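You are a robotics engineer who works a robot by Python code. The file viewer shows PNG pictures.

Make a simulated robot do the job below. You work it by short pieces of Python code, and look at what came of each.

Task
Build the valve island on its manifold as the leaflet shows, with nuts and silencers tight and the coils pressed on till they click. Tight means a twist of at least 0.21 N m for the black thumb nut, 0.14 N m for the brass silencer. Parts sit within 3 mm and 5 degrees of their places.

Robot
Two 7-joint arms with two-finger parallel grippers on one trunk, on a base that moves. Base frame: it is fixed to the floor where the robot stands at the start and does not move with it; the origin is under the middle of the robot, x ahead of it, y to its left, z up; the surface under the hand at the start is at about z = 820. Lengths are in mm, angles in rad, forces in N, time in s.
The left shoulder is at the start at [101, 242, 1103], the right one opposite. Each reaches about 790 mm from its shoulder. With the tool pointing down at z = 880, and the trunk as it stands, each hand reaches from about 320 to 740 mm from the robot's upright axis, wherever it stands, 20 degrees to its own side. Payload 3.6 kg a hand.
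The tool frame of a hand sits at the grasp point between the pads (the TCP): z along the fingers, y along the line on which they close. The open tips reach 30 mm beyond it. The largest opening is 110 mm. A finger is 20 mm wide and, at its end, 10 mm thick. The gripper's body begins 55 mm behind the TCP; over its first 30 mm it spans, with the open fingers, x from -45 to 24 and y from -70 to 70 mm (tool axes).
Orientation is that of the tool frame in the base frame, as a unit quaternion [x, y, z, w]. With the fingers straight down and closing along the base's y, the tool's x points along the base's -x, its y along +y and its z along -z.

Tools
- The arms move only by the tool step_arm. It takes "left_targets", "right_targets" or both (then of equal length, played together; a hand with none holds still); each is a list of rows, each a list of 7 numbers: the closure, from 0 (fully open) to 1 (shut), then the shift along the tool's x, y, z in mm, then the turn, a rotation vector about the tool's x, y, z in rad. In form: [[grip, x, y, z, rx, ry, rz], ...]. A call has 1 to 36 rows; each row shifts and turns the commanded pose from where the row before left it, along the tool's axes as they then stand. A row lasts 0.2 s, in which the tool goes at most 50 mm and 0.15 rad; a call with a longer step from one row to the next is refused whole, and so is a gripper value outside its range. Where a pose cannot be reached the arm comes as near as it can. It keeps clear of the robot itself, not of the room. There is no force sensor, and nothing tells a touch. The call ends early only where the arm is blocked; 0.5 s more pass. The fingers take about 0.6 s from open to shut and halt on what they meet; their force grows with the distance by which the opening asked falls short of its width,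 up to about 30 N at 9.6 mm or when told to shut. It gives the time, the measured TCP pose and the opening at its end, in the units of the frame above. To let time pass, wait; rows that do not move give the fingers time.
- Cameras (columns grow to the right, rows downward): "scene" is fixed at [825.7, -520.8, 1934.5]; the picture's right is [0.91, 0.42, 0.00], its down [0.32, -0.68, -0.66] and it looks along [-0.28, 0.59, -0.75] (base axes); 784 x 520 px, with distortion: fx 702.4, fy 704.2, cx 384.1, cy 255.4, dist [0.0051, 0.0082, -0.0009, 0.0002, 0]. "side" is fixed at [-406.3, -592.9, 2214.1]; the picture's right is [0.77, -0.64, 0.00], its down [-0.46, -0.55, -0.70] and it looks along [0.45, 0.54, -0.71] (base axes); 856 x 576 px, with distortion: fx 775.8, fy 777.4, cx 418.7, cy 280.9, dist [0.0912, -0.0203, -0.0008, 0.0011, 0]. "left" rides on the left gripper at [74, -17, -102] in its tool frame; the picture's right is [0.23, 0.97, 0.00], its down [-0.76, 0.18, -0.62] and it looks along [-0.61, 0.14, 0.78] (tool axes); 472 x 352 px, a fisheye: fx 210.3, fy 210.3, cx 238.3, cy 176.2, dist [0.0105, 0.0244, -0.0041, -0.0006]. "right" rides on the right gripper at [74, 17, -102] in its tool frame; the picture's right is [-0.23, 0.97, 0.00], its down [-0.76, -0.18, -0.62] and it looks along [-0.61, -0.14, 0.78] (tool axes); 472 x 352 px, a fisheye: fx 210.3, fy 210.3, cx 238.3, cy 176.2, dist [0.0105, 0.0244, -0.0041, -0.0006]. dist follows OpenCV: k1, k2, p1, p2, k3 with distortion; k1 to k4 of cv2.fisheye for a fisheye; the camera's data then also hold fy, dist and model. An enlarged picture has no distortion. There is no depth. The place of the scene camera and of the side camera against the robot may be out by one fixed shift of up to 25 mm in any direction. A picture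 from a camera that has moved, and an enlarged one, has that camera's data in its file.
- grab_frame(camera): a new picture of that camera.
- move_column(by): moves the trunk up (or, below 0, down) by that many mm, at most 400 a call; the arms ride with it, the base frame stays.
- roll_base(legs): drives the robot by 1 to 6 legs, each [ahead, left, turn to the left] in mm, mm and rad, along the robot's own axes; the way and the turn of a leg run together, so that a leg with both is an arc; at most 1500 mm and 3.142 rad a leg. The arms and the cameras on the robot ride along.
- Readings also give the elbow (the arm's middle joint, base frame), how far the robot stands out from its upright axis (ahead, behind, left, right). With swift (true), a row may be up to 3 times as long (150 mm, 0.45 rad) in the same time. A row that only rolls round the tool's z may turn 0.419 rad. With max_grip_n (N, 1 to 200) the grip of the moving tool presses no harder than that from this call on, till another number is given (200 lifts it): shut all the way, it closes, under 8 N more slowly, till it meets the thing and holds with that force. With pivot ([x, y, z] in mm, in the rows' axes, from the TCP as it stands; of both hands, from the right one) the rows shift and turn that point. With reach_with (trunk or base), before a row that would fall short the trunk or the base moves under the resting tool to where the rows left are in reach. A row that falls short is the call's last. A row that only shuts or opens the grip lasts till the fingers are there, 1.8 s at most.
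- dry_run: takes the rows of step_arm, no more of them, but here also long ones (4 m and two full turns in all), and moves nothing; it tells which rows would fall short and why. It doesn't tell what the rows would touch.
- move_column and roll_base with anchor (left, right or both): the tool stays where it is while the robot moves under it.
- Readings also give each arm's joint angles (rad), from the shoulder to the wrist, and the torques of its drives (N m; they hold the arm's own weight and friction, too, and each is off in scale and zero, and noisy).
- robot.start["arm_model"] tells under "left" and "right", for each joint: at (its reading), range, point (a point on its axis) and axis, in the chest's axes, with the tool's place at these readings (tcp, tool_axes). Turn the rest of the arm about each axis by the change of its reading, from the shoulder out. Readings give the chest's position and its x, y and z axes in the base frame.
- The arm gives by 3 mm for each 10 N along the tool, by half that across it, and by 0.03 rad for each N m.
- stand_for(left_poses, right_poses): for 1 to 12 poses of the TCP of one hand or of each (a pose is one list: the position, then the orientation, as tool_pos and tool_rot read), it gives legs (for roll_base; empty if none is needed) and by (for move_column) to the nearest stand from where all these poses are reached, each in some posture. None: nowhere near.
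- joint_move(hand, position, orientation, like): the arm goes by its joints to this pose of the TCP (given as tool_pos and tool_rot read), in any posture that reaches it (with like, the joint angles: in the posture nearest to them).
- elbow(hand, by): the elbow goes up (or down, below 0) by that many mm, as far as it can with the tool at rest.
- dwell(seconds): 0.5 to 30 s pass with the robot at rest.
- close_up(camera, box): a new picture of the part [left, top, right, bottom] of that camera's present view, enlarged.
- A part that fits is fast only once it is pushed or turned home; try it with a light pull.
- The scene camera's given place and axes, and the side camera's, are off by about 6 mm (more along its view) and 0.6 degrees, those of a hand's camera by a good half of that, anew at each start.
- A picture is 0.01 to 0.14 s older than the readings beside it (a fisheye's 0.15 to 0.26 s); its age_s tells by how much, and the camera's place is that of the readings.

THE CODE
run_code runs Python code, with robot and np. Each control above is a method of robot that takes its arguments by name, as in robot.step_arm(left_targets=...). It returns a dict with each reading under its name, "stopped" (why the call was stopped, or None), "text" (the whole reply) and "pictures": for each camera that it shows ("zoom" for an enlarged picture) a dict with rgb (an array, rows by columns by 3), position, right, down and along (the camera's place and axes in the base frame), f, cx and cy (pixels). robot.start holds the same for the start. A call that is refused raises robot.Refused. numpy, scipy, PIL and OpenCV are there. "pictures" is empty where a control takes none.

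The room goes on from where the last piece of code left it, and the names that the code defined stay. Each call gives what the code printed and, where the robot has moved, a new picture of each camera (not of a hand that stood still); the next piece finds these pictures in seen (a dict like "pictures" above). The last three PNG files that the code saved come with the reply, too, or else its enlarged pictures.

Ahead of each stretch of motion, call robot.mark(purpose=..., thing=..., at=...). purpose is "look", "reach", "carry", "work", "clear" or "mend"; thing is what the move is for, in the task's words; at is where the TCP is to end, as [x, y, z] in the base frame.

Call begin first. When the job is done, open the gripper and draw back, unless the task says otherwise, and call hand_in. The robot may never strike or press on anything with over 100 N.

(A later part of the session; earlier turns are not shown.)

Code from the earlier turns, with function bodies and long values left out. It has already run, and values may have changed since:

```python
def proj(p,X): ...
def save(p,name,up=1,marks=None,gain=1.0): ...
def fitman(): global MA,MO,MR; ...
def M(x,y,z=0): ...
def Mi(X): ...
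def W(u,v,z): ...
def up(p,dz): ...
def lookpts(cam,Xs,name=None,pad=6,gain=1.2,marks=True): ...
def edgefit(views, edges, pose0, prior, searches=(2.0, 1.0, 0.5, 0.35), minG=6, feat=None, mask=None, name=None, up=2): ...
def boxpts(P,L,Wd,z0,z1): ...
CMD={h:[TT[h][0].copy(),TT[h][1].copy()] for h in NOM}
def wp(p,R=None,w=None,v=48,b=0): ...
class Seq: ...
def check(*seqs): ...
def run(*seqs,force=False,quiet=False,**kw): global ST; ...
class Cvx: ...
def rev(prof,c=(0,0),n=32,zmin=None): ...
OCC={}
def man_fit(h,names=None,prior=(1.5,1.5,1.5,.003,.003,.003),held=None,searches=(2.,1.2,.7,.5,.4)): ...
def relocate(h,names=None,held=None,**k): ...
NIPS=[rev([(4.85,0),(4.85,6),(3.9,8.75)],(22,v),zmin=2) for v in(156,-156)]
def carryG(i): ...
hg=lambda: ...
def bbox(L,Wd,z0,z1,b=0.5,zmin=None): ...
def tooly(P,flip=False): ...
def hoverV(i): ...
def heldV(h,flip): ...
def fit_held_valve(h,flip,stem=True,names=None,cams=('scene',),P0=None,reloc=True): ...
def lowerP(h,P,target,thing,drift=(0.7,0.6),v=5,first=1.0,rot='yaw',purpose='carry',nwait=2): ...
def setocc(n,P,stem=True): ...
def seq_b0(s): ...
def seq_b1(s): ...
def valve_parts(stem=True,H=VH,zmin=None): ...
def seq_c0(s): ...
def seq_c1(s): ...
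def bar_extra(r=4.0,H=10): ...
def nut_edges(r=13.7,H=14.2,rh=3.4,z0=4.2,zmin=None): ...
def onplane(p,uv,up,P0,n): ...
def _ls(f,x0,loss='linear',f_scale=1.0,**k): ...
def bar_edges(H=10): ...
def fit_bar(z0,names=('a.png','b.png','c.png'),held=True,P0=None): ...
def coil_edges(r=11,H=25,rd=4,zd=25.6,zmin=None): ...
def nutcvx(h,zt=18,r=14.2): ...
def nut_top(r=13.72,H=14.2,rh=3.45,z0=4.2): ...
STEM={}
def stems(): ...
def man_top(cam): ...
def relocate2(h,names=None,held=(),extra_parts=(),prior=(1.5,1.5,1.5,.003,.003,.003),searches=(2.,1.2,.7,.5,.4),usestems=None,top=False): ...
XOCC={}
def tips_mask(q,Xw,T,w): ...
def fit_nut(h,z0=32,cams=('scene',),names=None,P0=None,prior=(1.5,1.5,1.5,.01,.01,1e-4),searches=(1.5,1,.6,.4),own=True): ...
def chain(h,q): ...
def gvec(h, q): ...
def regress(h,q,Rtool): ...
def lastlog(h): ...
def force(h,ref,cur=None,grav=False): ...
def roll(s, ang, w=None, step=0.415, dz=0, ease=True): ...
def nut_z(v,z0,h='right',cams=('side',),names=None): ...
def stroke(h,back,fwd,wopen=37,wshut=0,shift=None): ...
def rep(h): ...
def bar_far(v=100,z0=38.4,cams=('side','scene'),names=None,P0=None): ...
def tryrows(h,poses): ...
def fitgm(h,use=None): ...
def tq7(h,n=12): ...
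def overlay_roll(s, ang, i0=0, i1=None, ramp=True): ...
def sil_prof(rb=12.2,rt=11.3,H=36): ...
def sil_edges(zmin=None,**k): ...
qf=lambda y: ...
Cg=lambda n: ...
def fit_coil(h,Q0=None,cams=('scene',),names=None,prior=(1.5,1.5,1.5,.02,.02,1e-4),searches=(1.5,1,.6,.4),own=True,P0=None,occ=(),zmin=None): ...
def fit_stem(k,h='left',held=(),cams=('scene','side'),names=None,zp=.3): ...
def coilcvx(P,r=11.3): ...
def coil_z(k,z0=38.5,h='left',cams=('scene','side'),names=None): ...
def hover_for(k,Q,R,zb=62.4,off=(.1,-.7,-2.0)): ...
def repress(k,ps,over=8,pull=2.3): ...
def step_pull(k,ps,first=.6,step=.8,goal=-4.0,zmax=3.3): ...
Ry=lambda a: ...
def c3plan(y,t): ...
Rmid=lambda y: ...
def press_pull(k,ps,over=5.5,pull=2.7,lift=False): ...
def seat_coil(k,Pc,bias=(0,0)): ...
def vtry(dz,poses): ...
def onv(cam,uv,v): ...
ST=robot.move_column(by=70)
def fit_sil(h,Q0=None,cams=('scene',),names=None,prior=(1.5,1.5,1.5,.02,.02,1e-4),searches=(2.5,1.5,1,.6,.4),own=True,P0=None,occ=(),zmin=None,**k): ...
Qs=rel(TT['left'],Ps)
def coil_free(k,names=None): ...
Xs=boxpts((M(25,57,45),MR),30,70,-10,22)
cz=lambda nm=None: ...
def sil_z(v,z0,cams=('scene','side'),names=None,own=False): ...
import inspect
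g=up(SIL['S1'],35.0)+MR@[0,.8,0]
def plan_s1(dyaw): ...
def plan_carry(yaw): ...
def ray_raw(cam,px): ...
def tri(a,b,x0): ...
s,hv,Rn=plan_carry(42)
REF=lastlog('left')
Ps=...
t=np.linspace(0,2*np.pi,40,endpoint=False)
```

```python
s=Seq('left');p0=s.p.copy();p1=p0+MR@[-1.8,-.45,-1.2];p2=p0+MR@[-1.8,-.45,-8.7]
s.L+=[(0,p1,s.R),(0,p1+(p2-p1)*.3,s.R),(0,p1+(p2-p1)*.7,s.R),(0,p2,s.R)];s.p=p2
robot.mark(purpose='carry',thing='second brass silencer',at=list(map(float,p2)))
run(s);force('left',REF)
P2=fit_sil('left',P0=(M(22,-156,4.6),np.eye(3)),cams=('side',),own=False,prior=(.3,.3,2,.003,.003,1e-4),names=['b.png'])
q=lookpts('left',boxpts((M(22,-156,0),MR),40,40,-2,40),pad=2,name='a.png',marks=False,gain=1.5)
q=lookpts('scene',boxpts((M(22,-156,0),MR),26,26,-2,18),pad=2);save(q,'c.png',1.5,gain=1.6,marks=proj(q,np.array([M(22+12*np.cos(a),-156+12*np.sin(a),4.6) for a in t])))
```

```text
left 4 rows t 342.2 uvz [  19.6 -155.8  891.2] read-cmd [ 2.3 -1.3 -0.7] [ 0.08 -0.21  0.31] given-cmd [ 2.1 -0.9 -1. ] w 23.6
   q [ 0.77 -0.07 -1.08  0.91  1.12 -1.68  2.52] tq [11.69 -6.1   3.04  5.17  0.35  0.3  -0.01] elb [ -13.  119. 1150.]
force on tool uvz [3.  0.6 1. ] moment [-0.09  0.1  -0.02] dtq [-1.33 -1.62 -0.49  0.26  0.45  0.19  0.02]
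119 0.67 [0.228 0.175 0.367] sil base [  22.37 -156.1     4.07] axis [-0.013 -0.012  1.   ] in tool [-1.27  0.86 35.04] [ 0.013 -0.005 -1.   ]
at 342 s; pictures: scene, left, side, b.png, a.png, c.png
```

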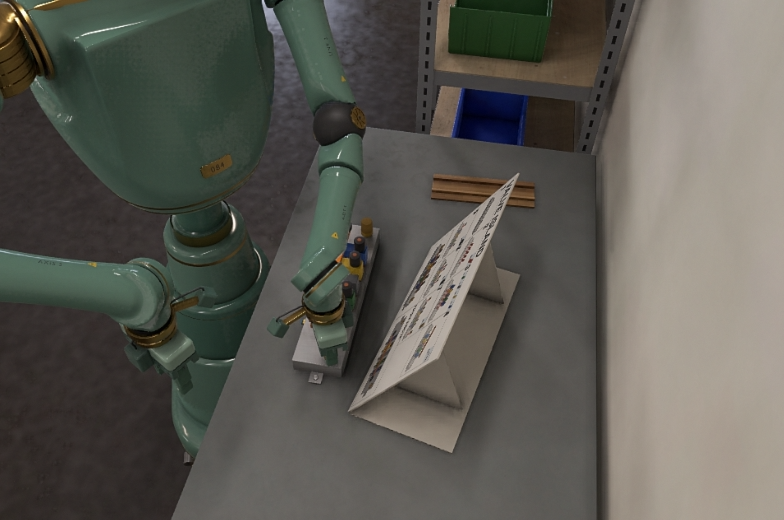

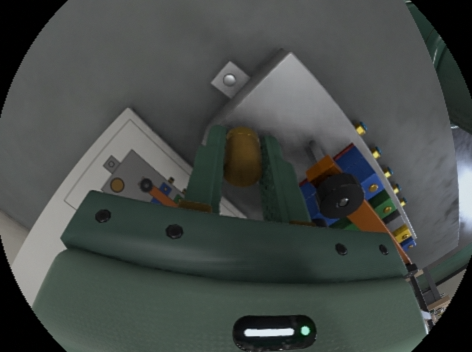

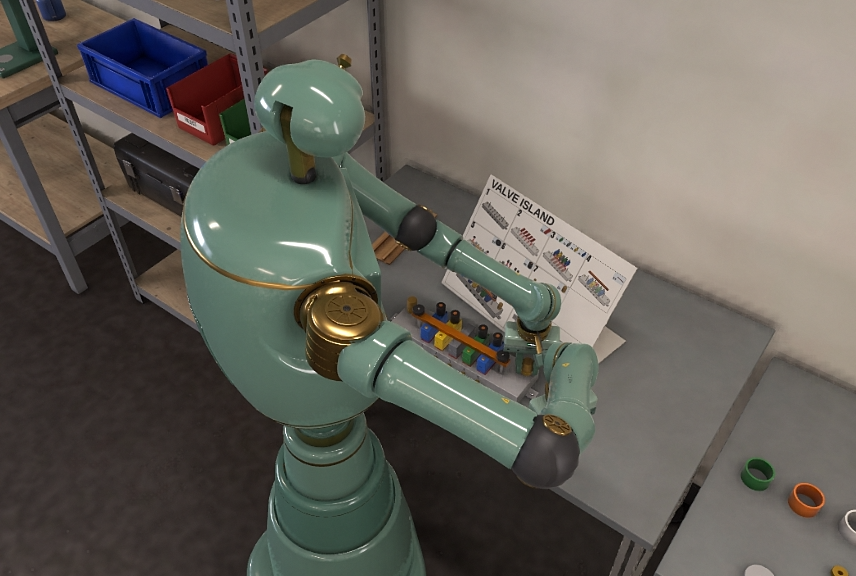

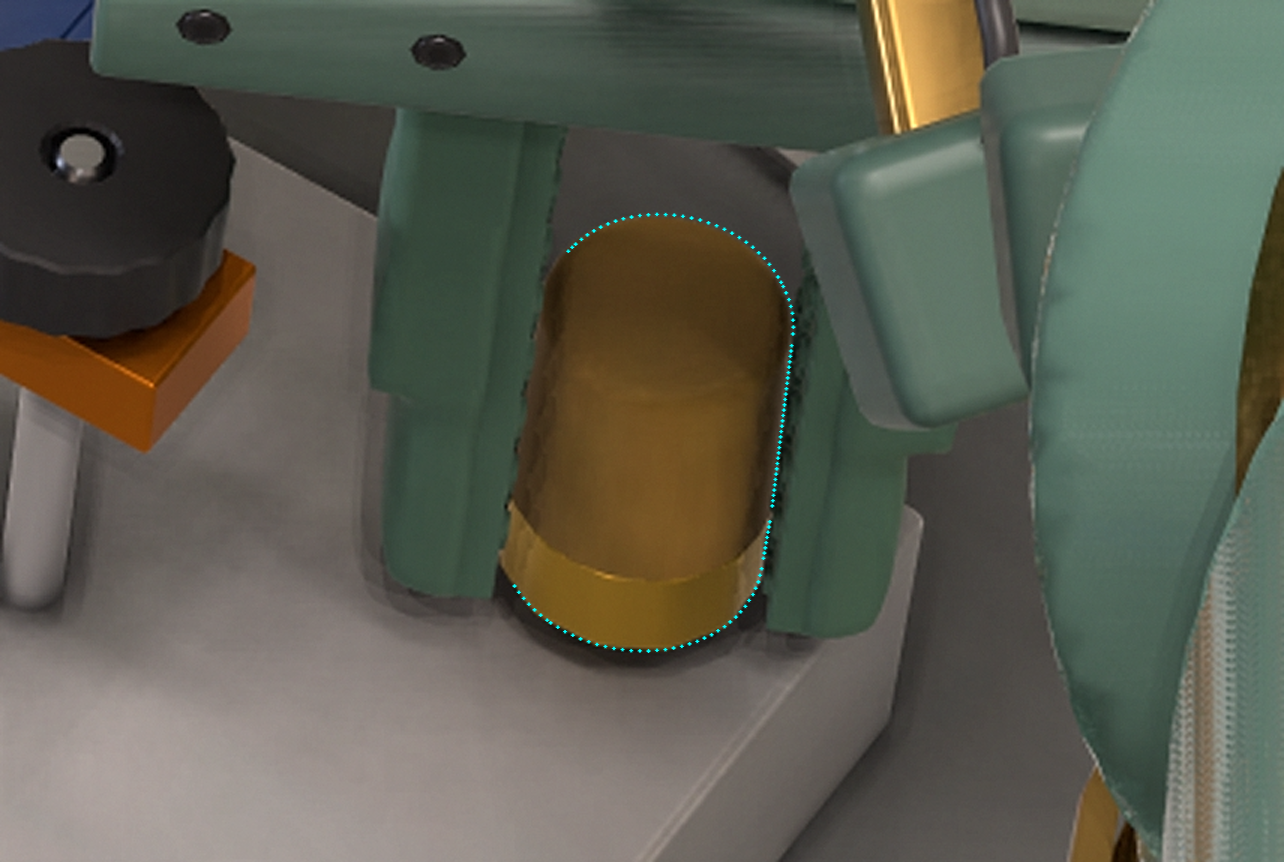

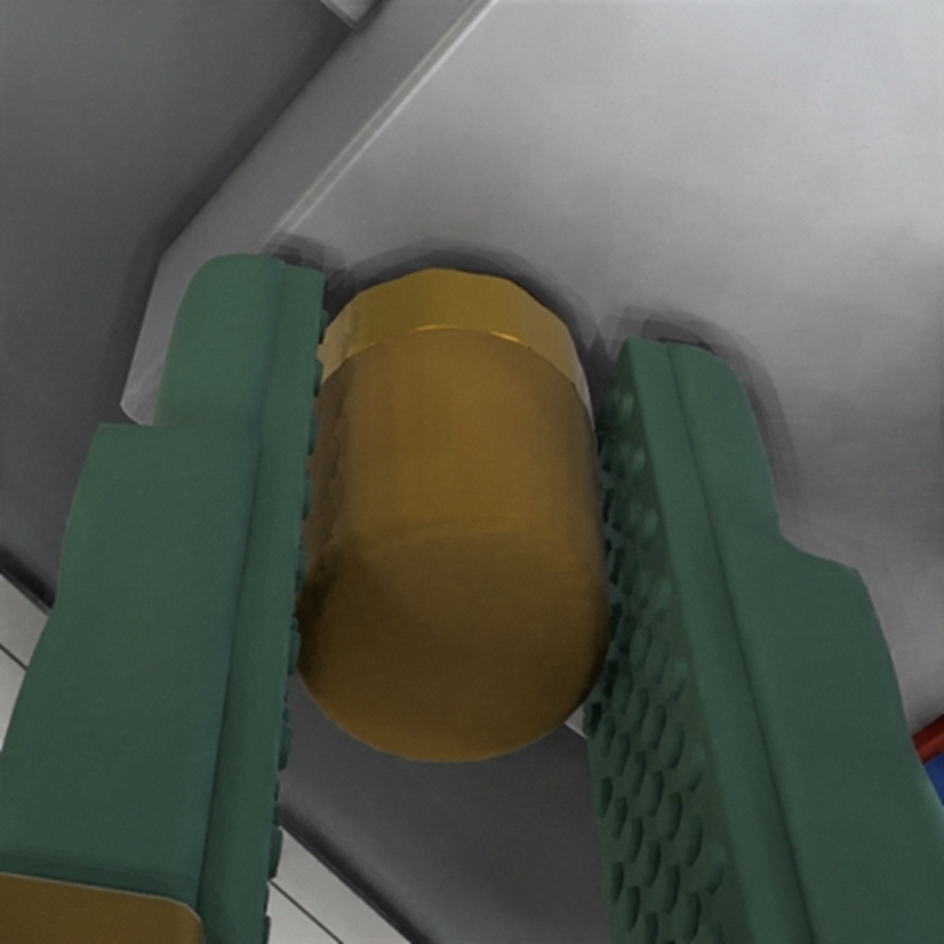

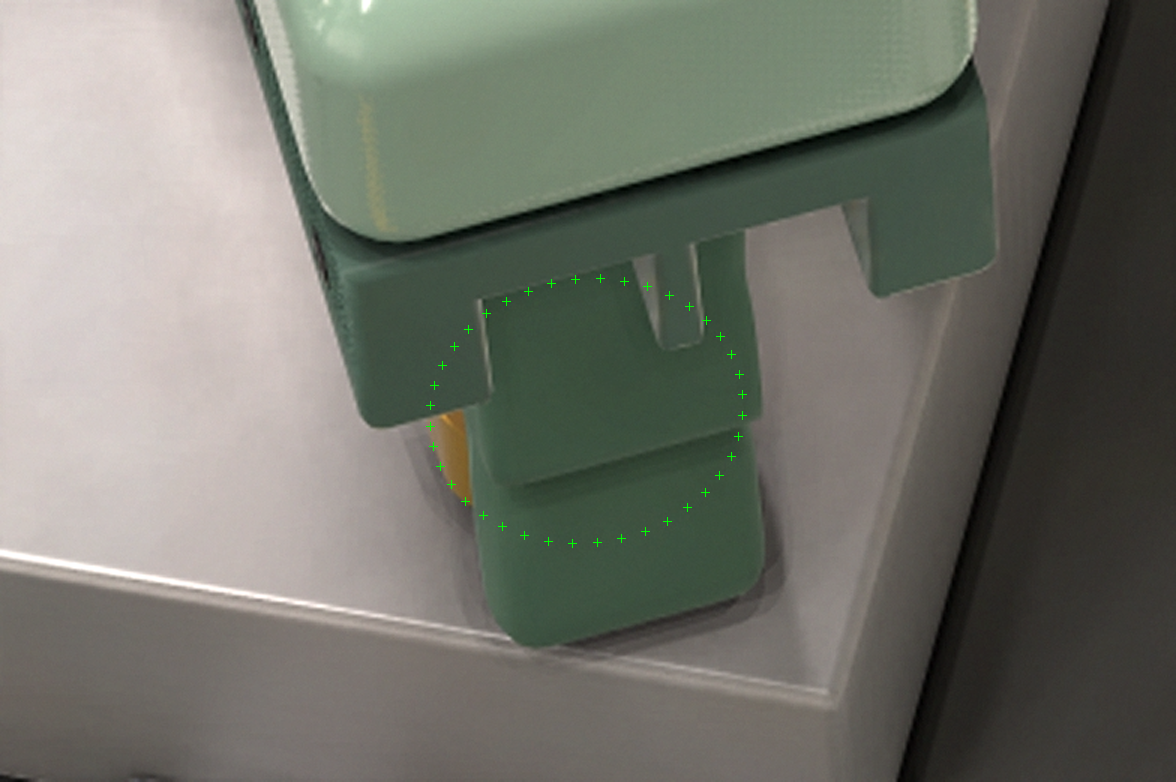

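```python
s=Seq('left');p1=s.p+MR@[.7,.3,-3.6];s.L+=[(0,(s.p+p1)/2,s.R),(0,p1,s.R)];s.p=p1
roll(s,5.4);print(check(s))
robot.mark(purpose='work',thing='second brass silencer',at=list(map(float,p1)))
run(s);rep('left');TOT=5.4
print(sil_z(-156,3,names=['a.png','b.png']))
```

```text
(16, 'every row is in reach')
left 16 rows t 345.7 uvz [  20.3 -155.5  887.6] read-cmd [ 1.9 -2.2  1.7] [ 0.01 -0.32  0.56] given-cmd [ 3.4 -1.   1. ] w 23.9
   q [ 0.95 -0.02 -1.5   0.89  1.41 -1.47 -2.82] tq [10.99 -3.69  3.64  2.74  0.24  0.23 -0.08] elb [  17.  110. 1188.]
tq7 -0.08 roll lag 0.56 w 23.9 q7 -2.82 t 345.7
146 0.73 [0.025 0.025 0.044] sil base [  22.21 -156.14    3.21] axis [-0.003 -0.007  1.   ] in tool [-1.67  0.52 34.53] [ 0.009 -0.004 -1.   ]
3.212893951982664
at 346 s; pictures: scene, left, side, a.png, b.png
```

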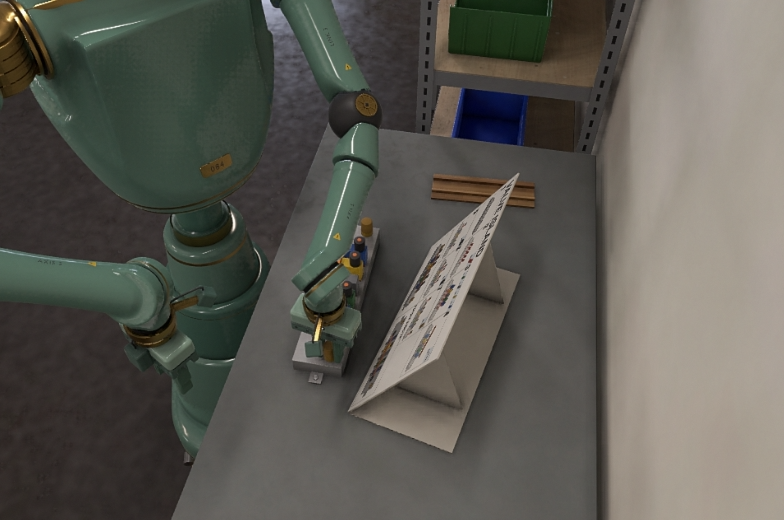

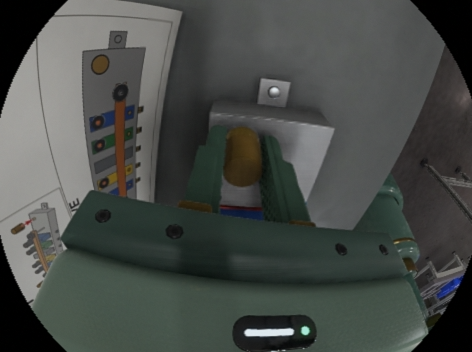

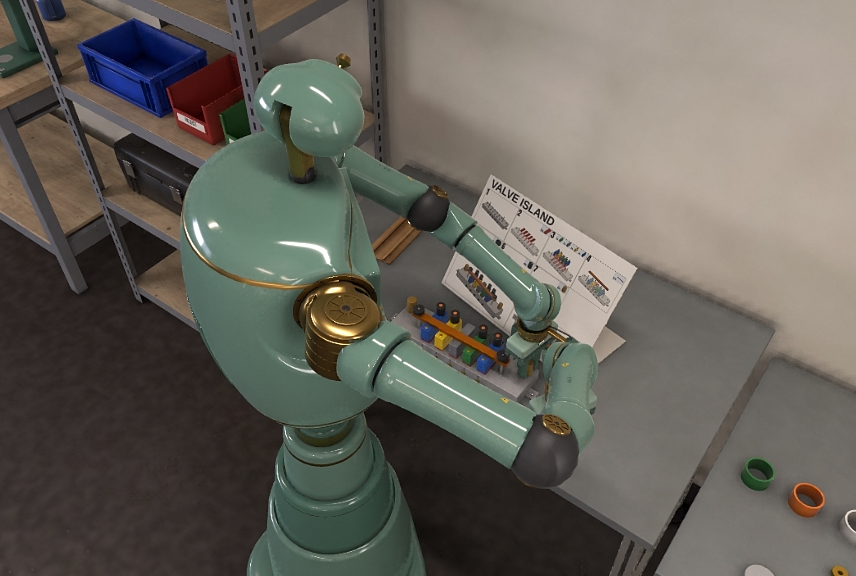

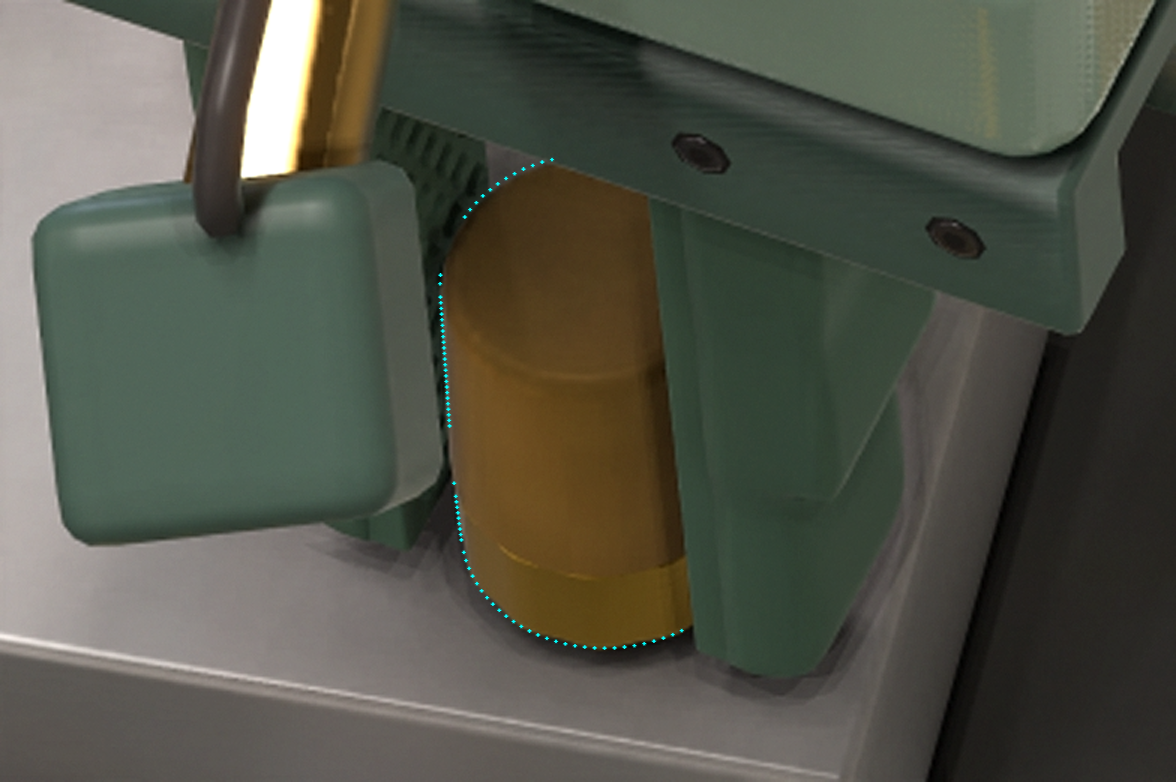

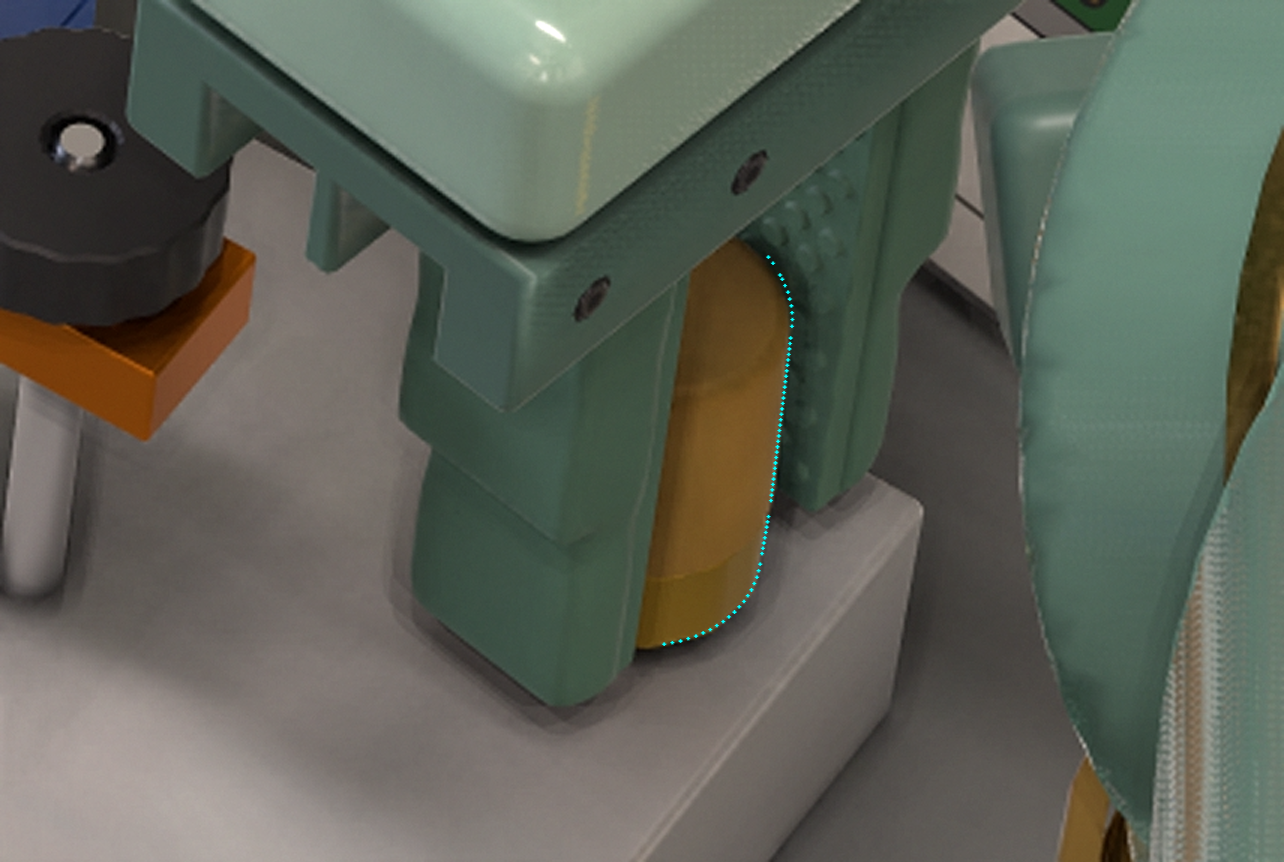

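```python
s=stroke('left',5.4,5.4,wopen=32,wshut=18,shift=MR@[-.2,.3,.3]);print(check(s))
robot.mark(purpose='work',thing='second brass silencer',at=list(map(float,s.p)))
run(s);rep('left');TOT+=5.4
z=sil_z(-156,2,names=['a.png','b.png']);print(z)
```

```text
(30, 'every row is in reach')
left 30 rows t 353.2 uvz [  20.1 -155.2  887.9] read-cmd [ 1.9 -2.  -0.2] [-0.24 -0.25 -0.17] given-cmd [ 3.2 -2.4 -2.5] w 24.2
   q [ 0.94 -0.02 -1.48  0.89  1.39 -1.47 -2.83] tq [11.86 -4.26  3.87  3.56  0.56 -0.32 -0.05] elb [  15.  112. 1189.]
tq7 -0.05 roll lag -0.17 w 24.2 q7 -2.83 t 353.2
150 0.79 [0.024 0.024 0.043] sil base [  22.19 -156.31    2.15] axis [-0.002 -0.     1.   ] in tool [-1.73  0.15 33.44] [ 0.005 -0.003 -1.   ]
2.1521095049246237
at 353 s; pictures: scene, side, a.png, b.png
```

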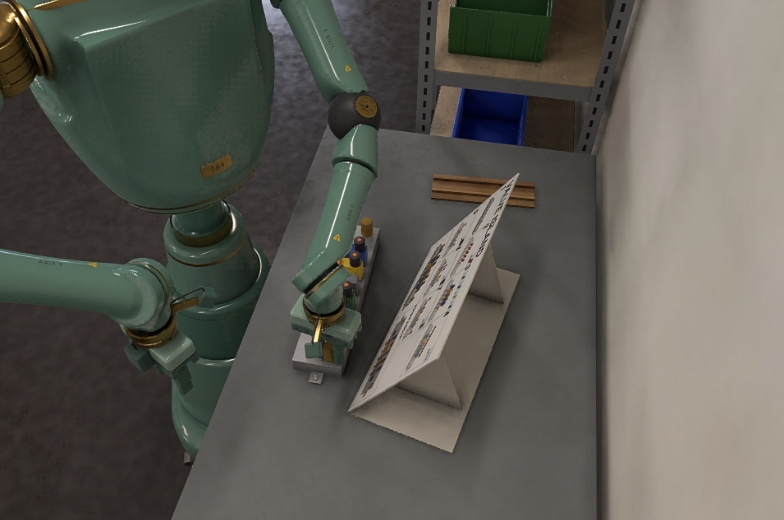

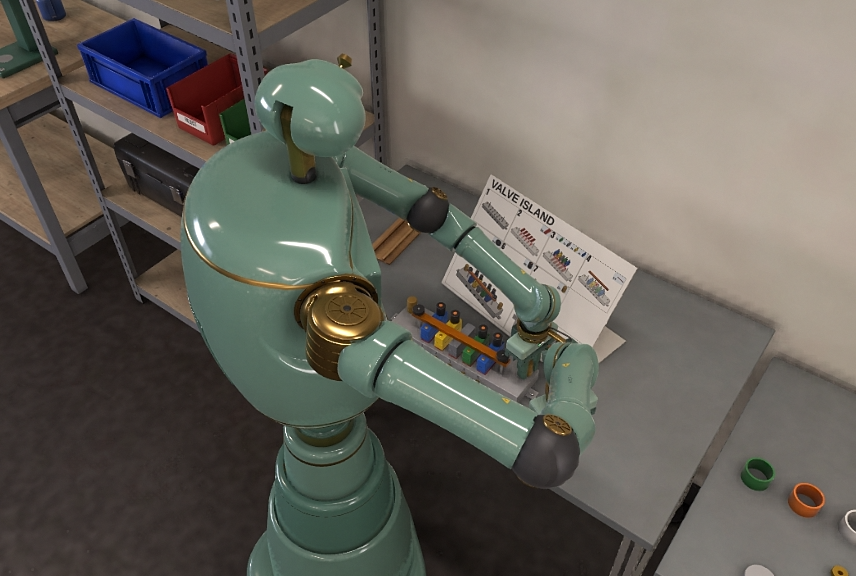

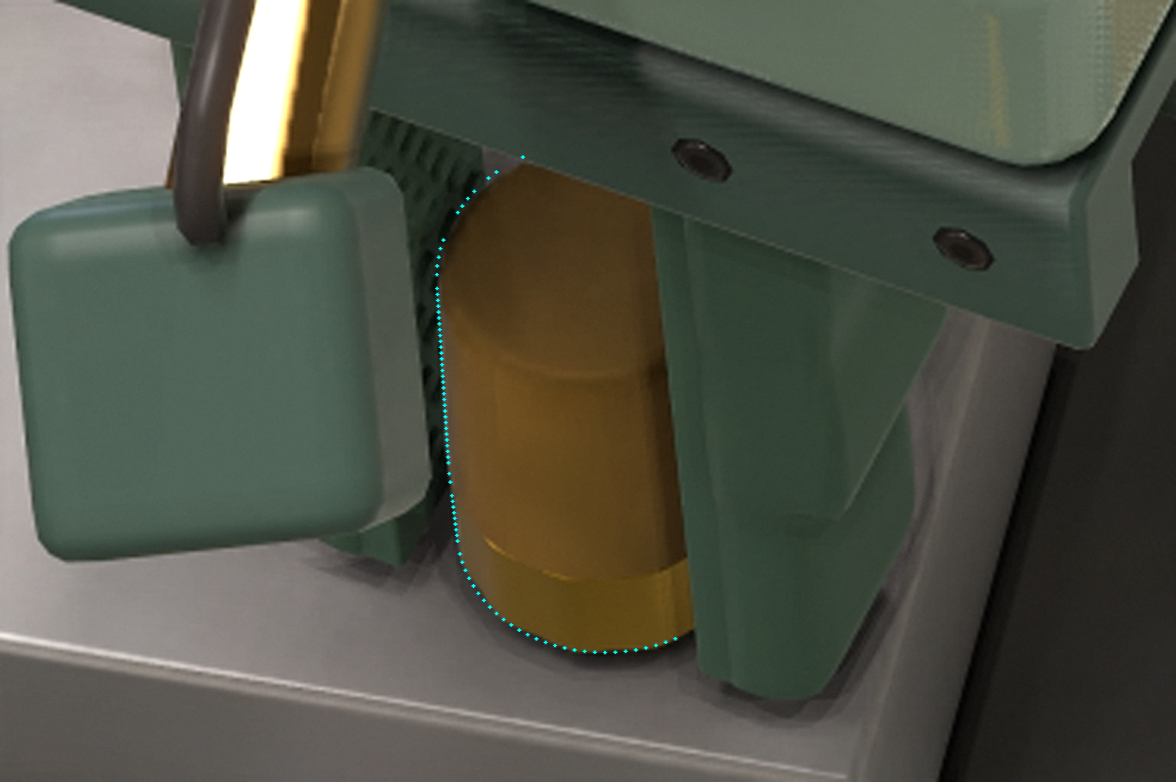

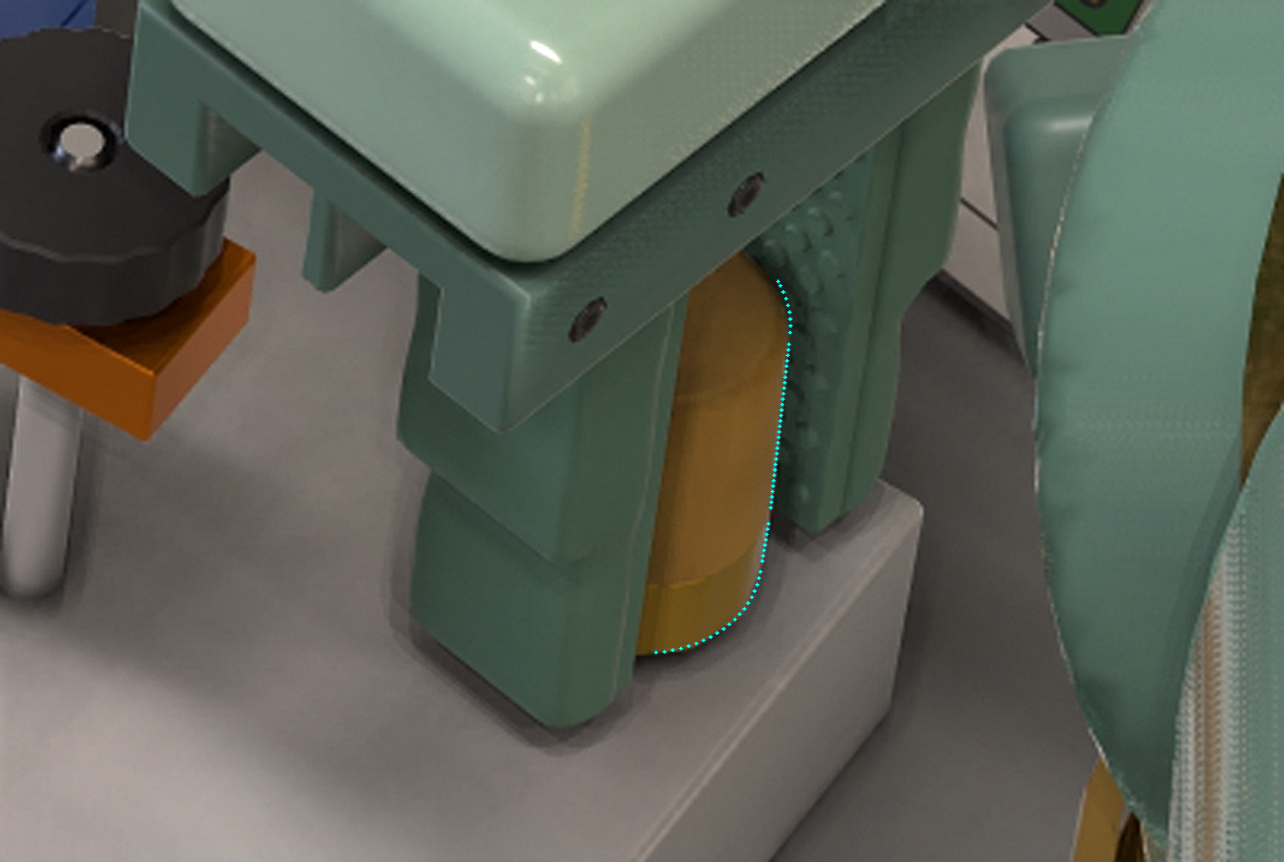

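```python
s=stroke('left',5.4,5.4,wopen=32,wshut=18,shift=MR@[0,.5,.5]);print(check(s))
robot.mark(purpose='work',thing='second brass silencer',at=list(map(float,s.p)))
run(s);rep('left');TOT+=5.4
z=sil_z(-156,1);print(z)
```

```text
(30, 'every row is in reach')
left 30 rows t 360.5 uvz [  20.1 -154.7  888.4] read-cmd [ 1.8 -0.5 -2.2] [-0.16 -0.17 -0.01] given-cmd [ 3.8  0.3 -2.7] w 24.1
   q [ 0.94 -0.02 -1.48  0.89  1.4  -1.47 -2.83] tq [13.38 -5.25  4.8   3.51  0.51 -0.15 -0.08] elb [  18.  112. 1184.]
tq7 -0.08 roll lag -0.01 w 24.1 q7 -2.83 t 360.5
157 0.82 [0.023 0.024 0.037] sil base [  22.1  -156.38    0.97] axis [-0.     0.003  1.   ] in tool [ 0.84  0.3  33.76] [-0.001 -0.003 -1.   ]
0.9685730562268872
at 360 s; pictures: scene, side, 1217_zoom.png, 1218_zoom.png
```

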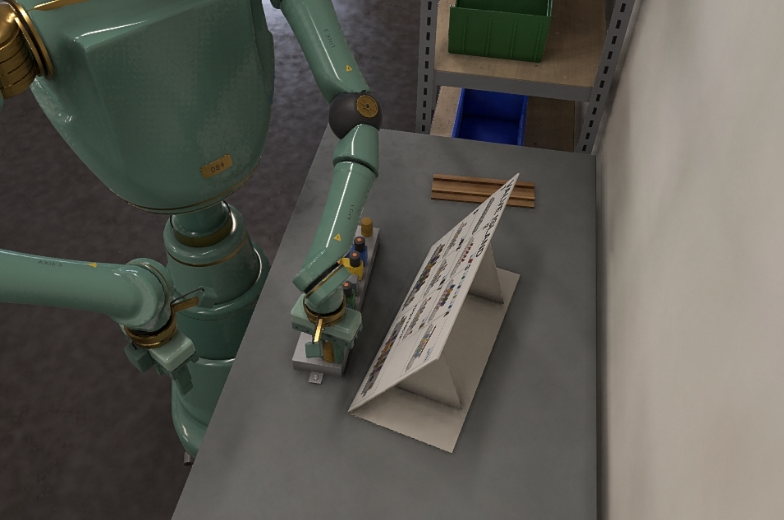

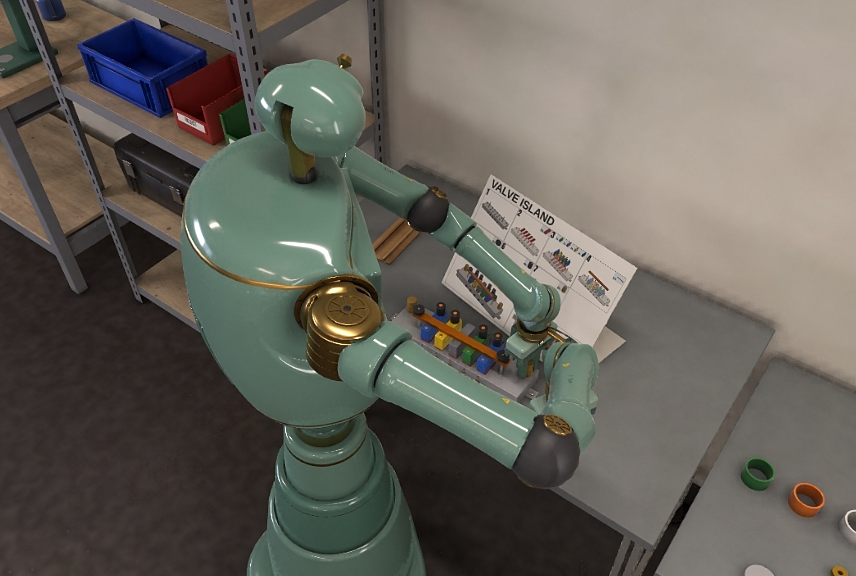

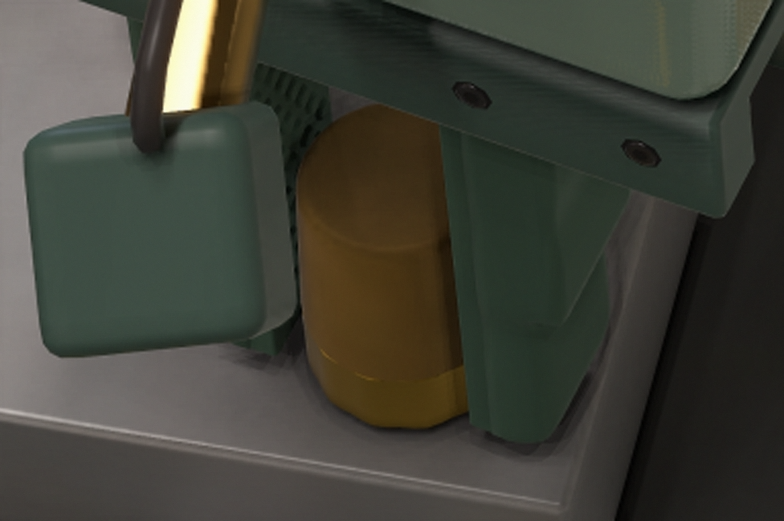

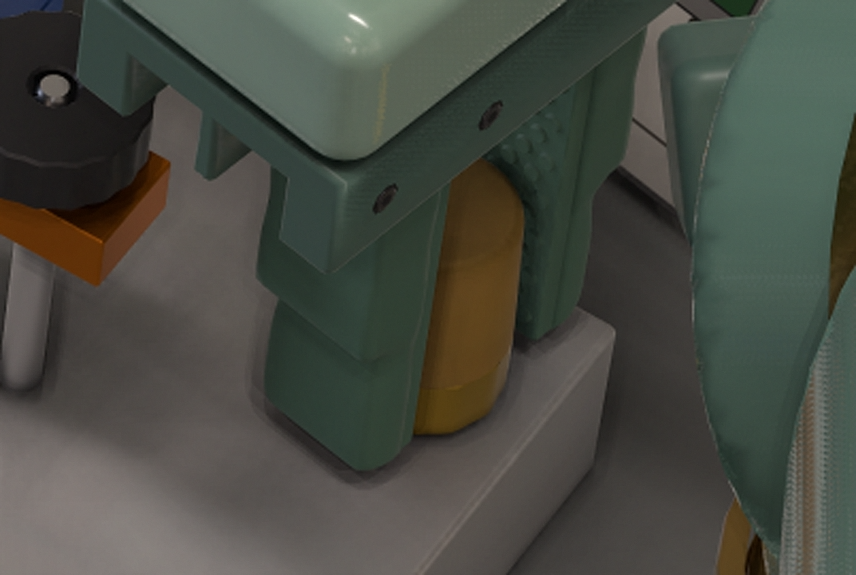

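```python
s=stroke('left',5.4,2.7,wopen=32,wshut=0,shift=MR@[0,-.2,.2]);print(check(s))
robot.mark(purpose='work',thing='second brass silencer',at=list(map(float,s.p)))
run(s);tq=rep('left');TOT+=2.7;left_=2.7
while tq>-.23 and left_>.3:
    a=min(.55 if tq>-.13 else .42,left_);run(roll(Seq('left'),a,ease=False),quiet=True);TOT+=a;left_-=a;tq=rep('left');print('  total',round(TOT,2))
z=sil_z(-156,0);print(z)
```

```text
(24, 'every row is in reach')
left 24 rows t 366.5 uvz [  20.1 -154.9  888.6] read-cmd [ 2.6 -0.1 -1. ] [ 0.44 -0.25  0.68] given-cmd [ 4.2  1.4 -1.7] w 23.7
   q [ 0.89 -0.03 -1.36  0.88  1.32 -1.54 -0.13] tq [13.05 -8.11  4.33  5.18  0.63  0.65 -0.28] elb [   9.  116. 1174.]
tq7 -0.28 roll lag 0.68 w 23.7 q7 -0.13 t 366.5
153 0.78 [0.024 0.024 0.037] sil base [  22.05 -156.31    0.2 ] axis [0.002 0.001 1.   ] in tool [-1.87 -0.39 35.83] [ 0.011  0.002 -1.   ]
0.20194356481556494
at 366 s; pictures: scene, left, side, 1224_zoom.png, 1225_zoom.png
```

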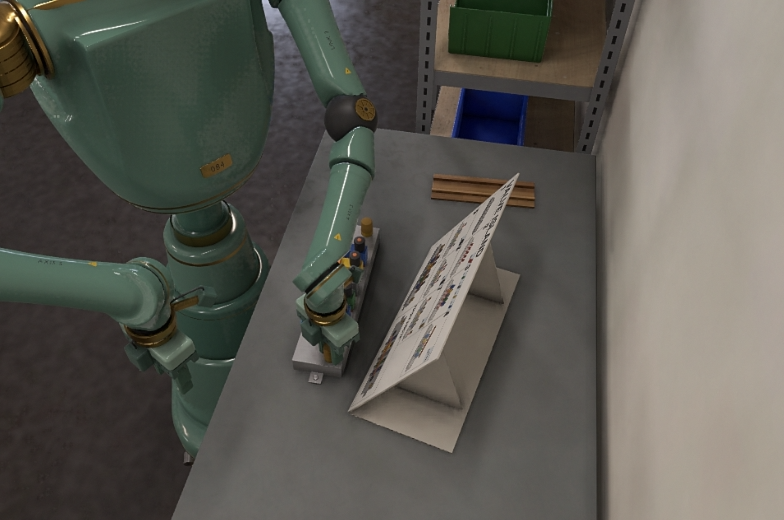

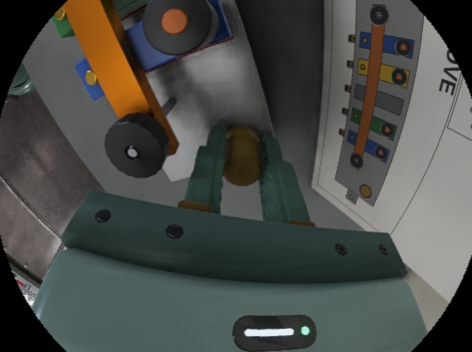

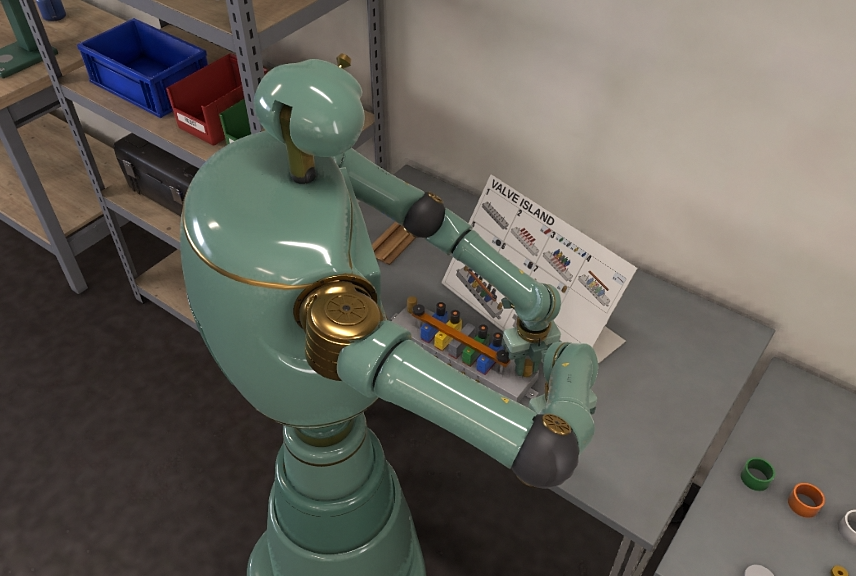

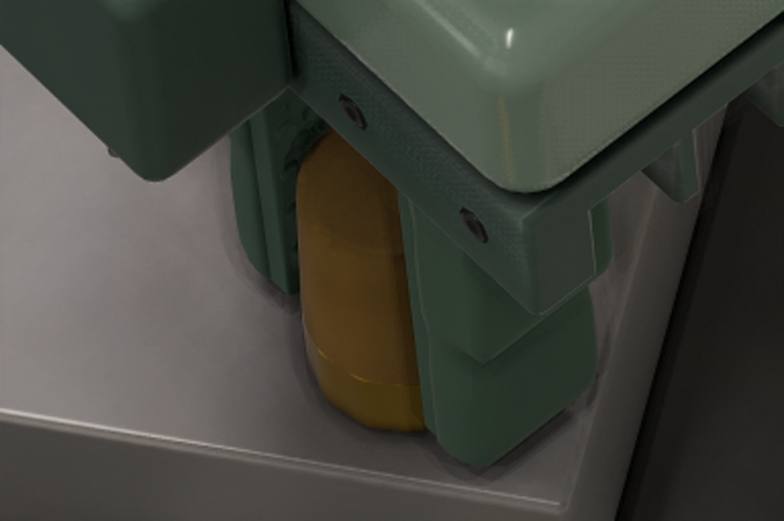

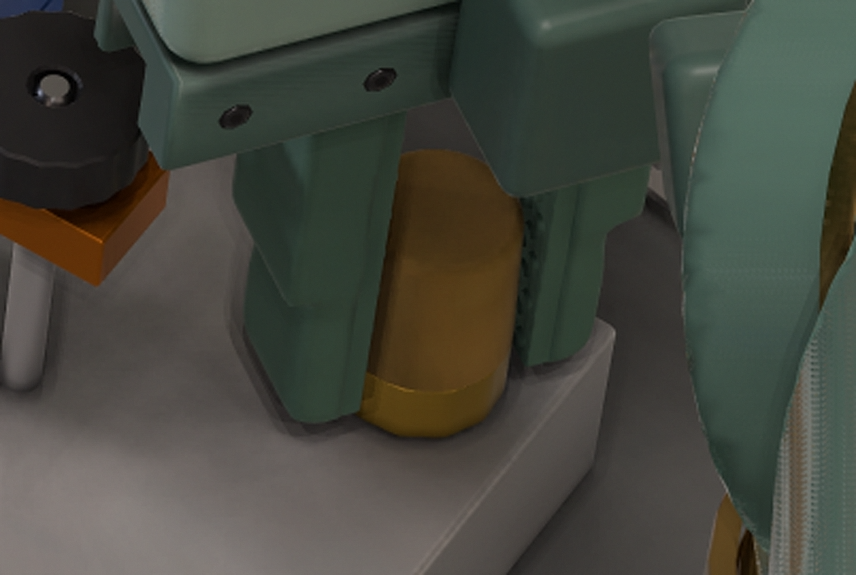

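```python
robot.mark(purpose='work',thing='second brass silencer',at=list(map(float,CMD['left'][0])))
run(roll(Seq('left'),.35,ease=False));TOT+=.35;tq=rep('left')
z=sil_z(-156,0);print(z)
print('S0',sil_z(156,-.3))
```

```text
left 1 rows t 367.1 uvz [  20.1 -154.9  888.6] read-cmd [ 1.4 -2.6 -1.9] [-0.05  0.11  0.55] given-cmd [ 2.5 -0.1 -2.3] w 23.9
   q [ 0.9  -0.03 -1.38  0.89  1.33 -1.53 -0.49] tq [12.43 -4.52  4.04  4.09  0.24 -0.07 -0.22] elb [  12.  117. 1178.]
tq7 -0.22 roll lag 0.55 w 23.9 q7 -0.49 t 367.1
128 0.73 [0.027 0.026 0.039] sil base [  22.1  -156.26    0.1 ] axis [-0.001 -0.008  1.   ] in tool [ 1.09 -0.27 35.16] [-0.007  0.006 -1.   ]
0.10227059414717131
288 0.67 [0.018 0.027 0.02 ] sil base [ 22.11 156.24  -1.02] axis [-0.001 -0.001  1.   ] in tool [ 176.26 -259.06   35.85] [-0.003  0.    -1.   ]
S0 -1.0192756785437493
at 367 s; pictures: scene, left, side, 1231_zoom.png, 1232_zoom.png, 1233_zoom.png
```

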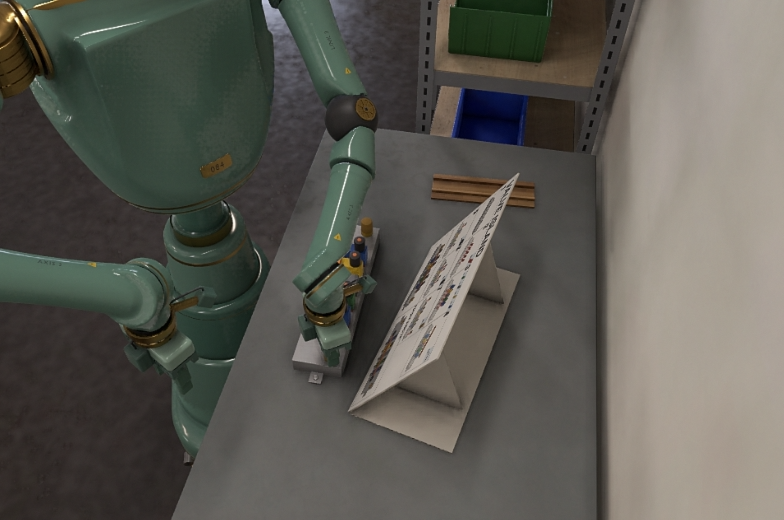

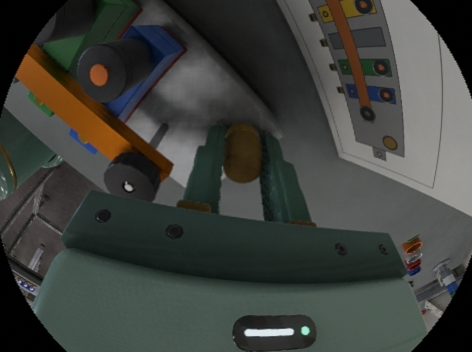

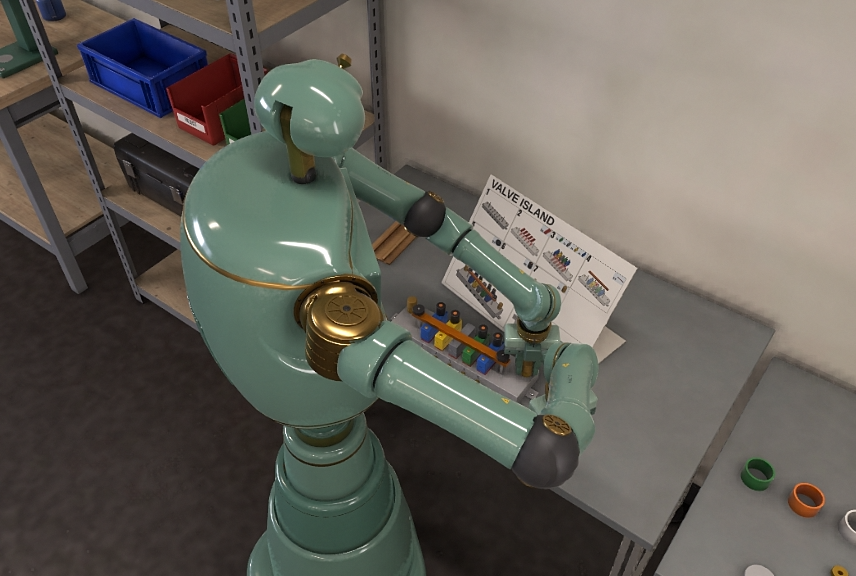

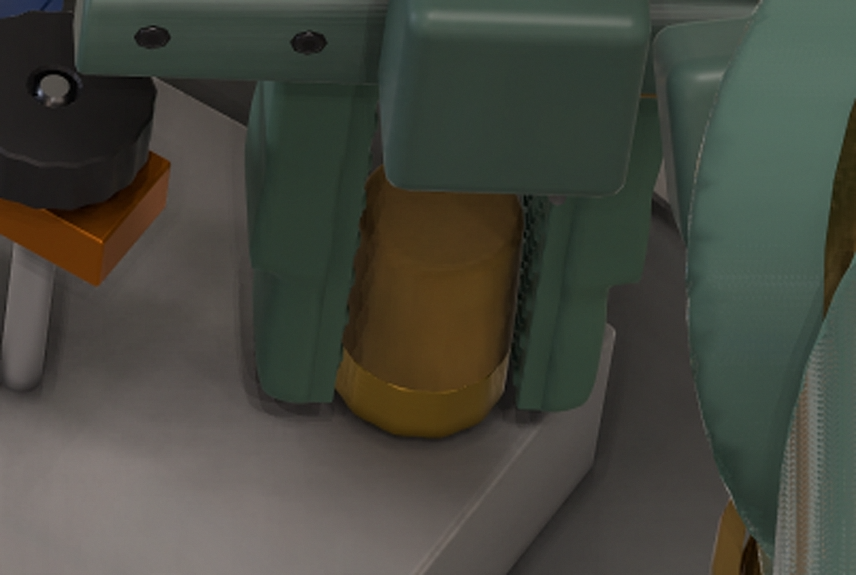

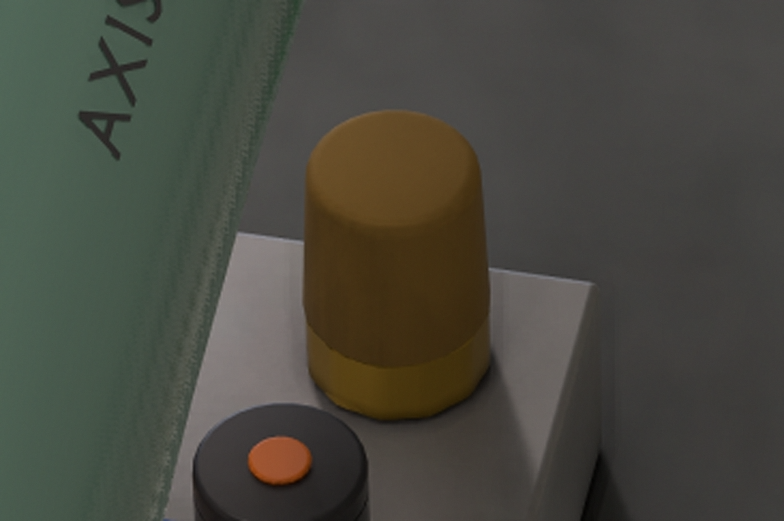

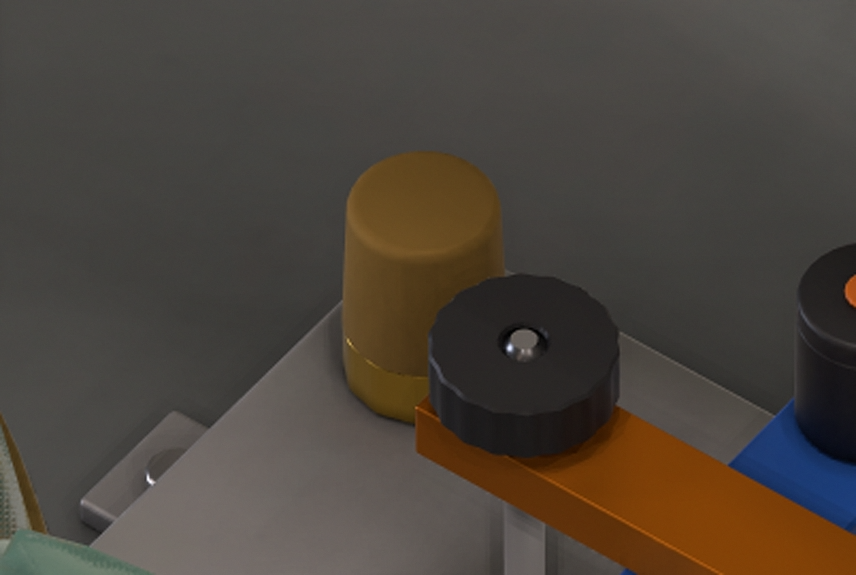

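```python
s=Seq('left').grip(32);p0=s.p.copy();R_=s.R.copy();pe=W(-40,280,1030)
s.go(wp(up(p0,60),R_,32,v=26,b=10),wp(W(10,-130,1010),R_,45,v=45,b=35),wp(pe,R_,70,v=48))
print([ (Mi(p)+[0,0,MO[2]]).round(0).tolist()+[round(w)] for w,p,R in s.L]);print(check(s))
robot.mark(purpose='clear',thing='second brass silencer',at=list(map(float,pe)))
run(s)
print('S1',sil_z(-156,-.3));print('S0',sil_z(156,-.3))
for k in STEM: coil_free(k)
Xs=np.array([M(-60,-200,-32),M(60,200,-32),M(-60,200,-32),M(60,-200,-32),M(0,120,70),M(0,-120,70)])
v=lookpts('scene',Xs,name='a.png',pad=4,marks=False);v=lookpts('side',Xs,name='b.png',pad=4,marks=False)
```

```text
[[20.0, -155.0, 889.0, 32], [20.0, -155.0, 904.0, 32], [20.0, -155.0, 929.0, 32], [19.0, -153.0, 953.0, 33], [14.0, -140.0, 984.0, 40], [7.0, -108.0, 1010.0, 46], [2.0, -63.0, 1013.0, 49], [-4.0, -18.0, 1015.0, 52], [-9.0, 27.0, 1018.0, 55], [-15.0, 73.0, 1020.0, 57], [-20.0, 118.0, 1022.0, 60], [-26.0, 163.0, 1024.0, 63], [-31.0, 208.0, 1026.0, 66], [-36.0, 244.0, 1028.0, 68], [-39.0, 268.0, 1029.0, 69], [-40.0, 280.0, 1030.0, 70]]
(16, 'left hand would fall short: row 13, 14, 15, 16 (row 13: joint 4 at its end (1 is at the shoulder); short by 43.0 mm and 0.0 rad; the last pose is in reach with the trunk moved by 100.0 mm; with reach_with the robot looks for a place from which the rows are in reach)')
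Traceback (most recent call last):
  File "code172", line 5, in <module>
    run(s)
    ~~~^^^
  File "code34", line 44, in run
    if not txt.startswith('every') and not force: raise RuntimeError(txt)
                                                  ^^^^^^^^^^^^^^^^^^^^^^^
RuntimeError: left hand would fall short: row 13, 14, 15, 16 (row 13: joint 4 at its end (1 is at the shoulder); short by 43.0 mm and 0.0 rad; the last pose is in reach with the trunk moved by 100.0 mm; with reach_with the robot looks for a place from which the rows are in reach)
at 367 s; pictures: scene, side
```

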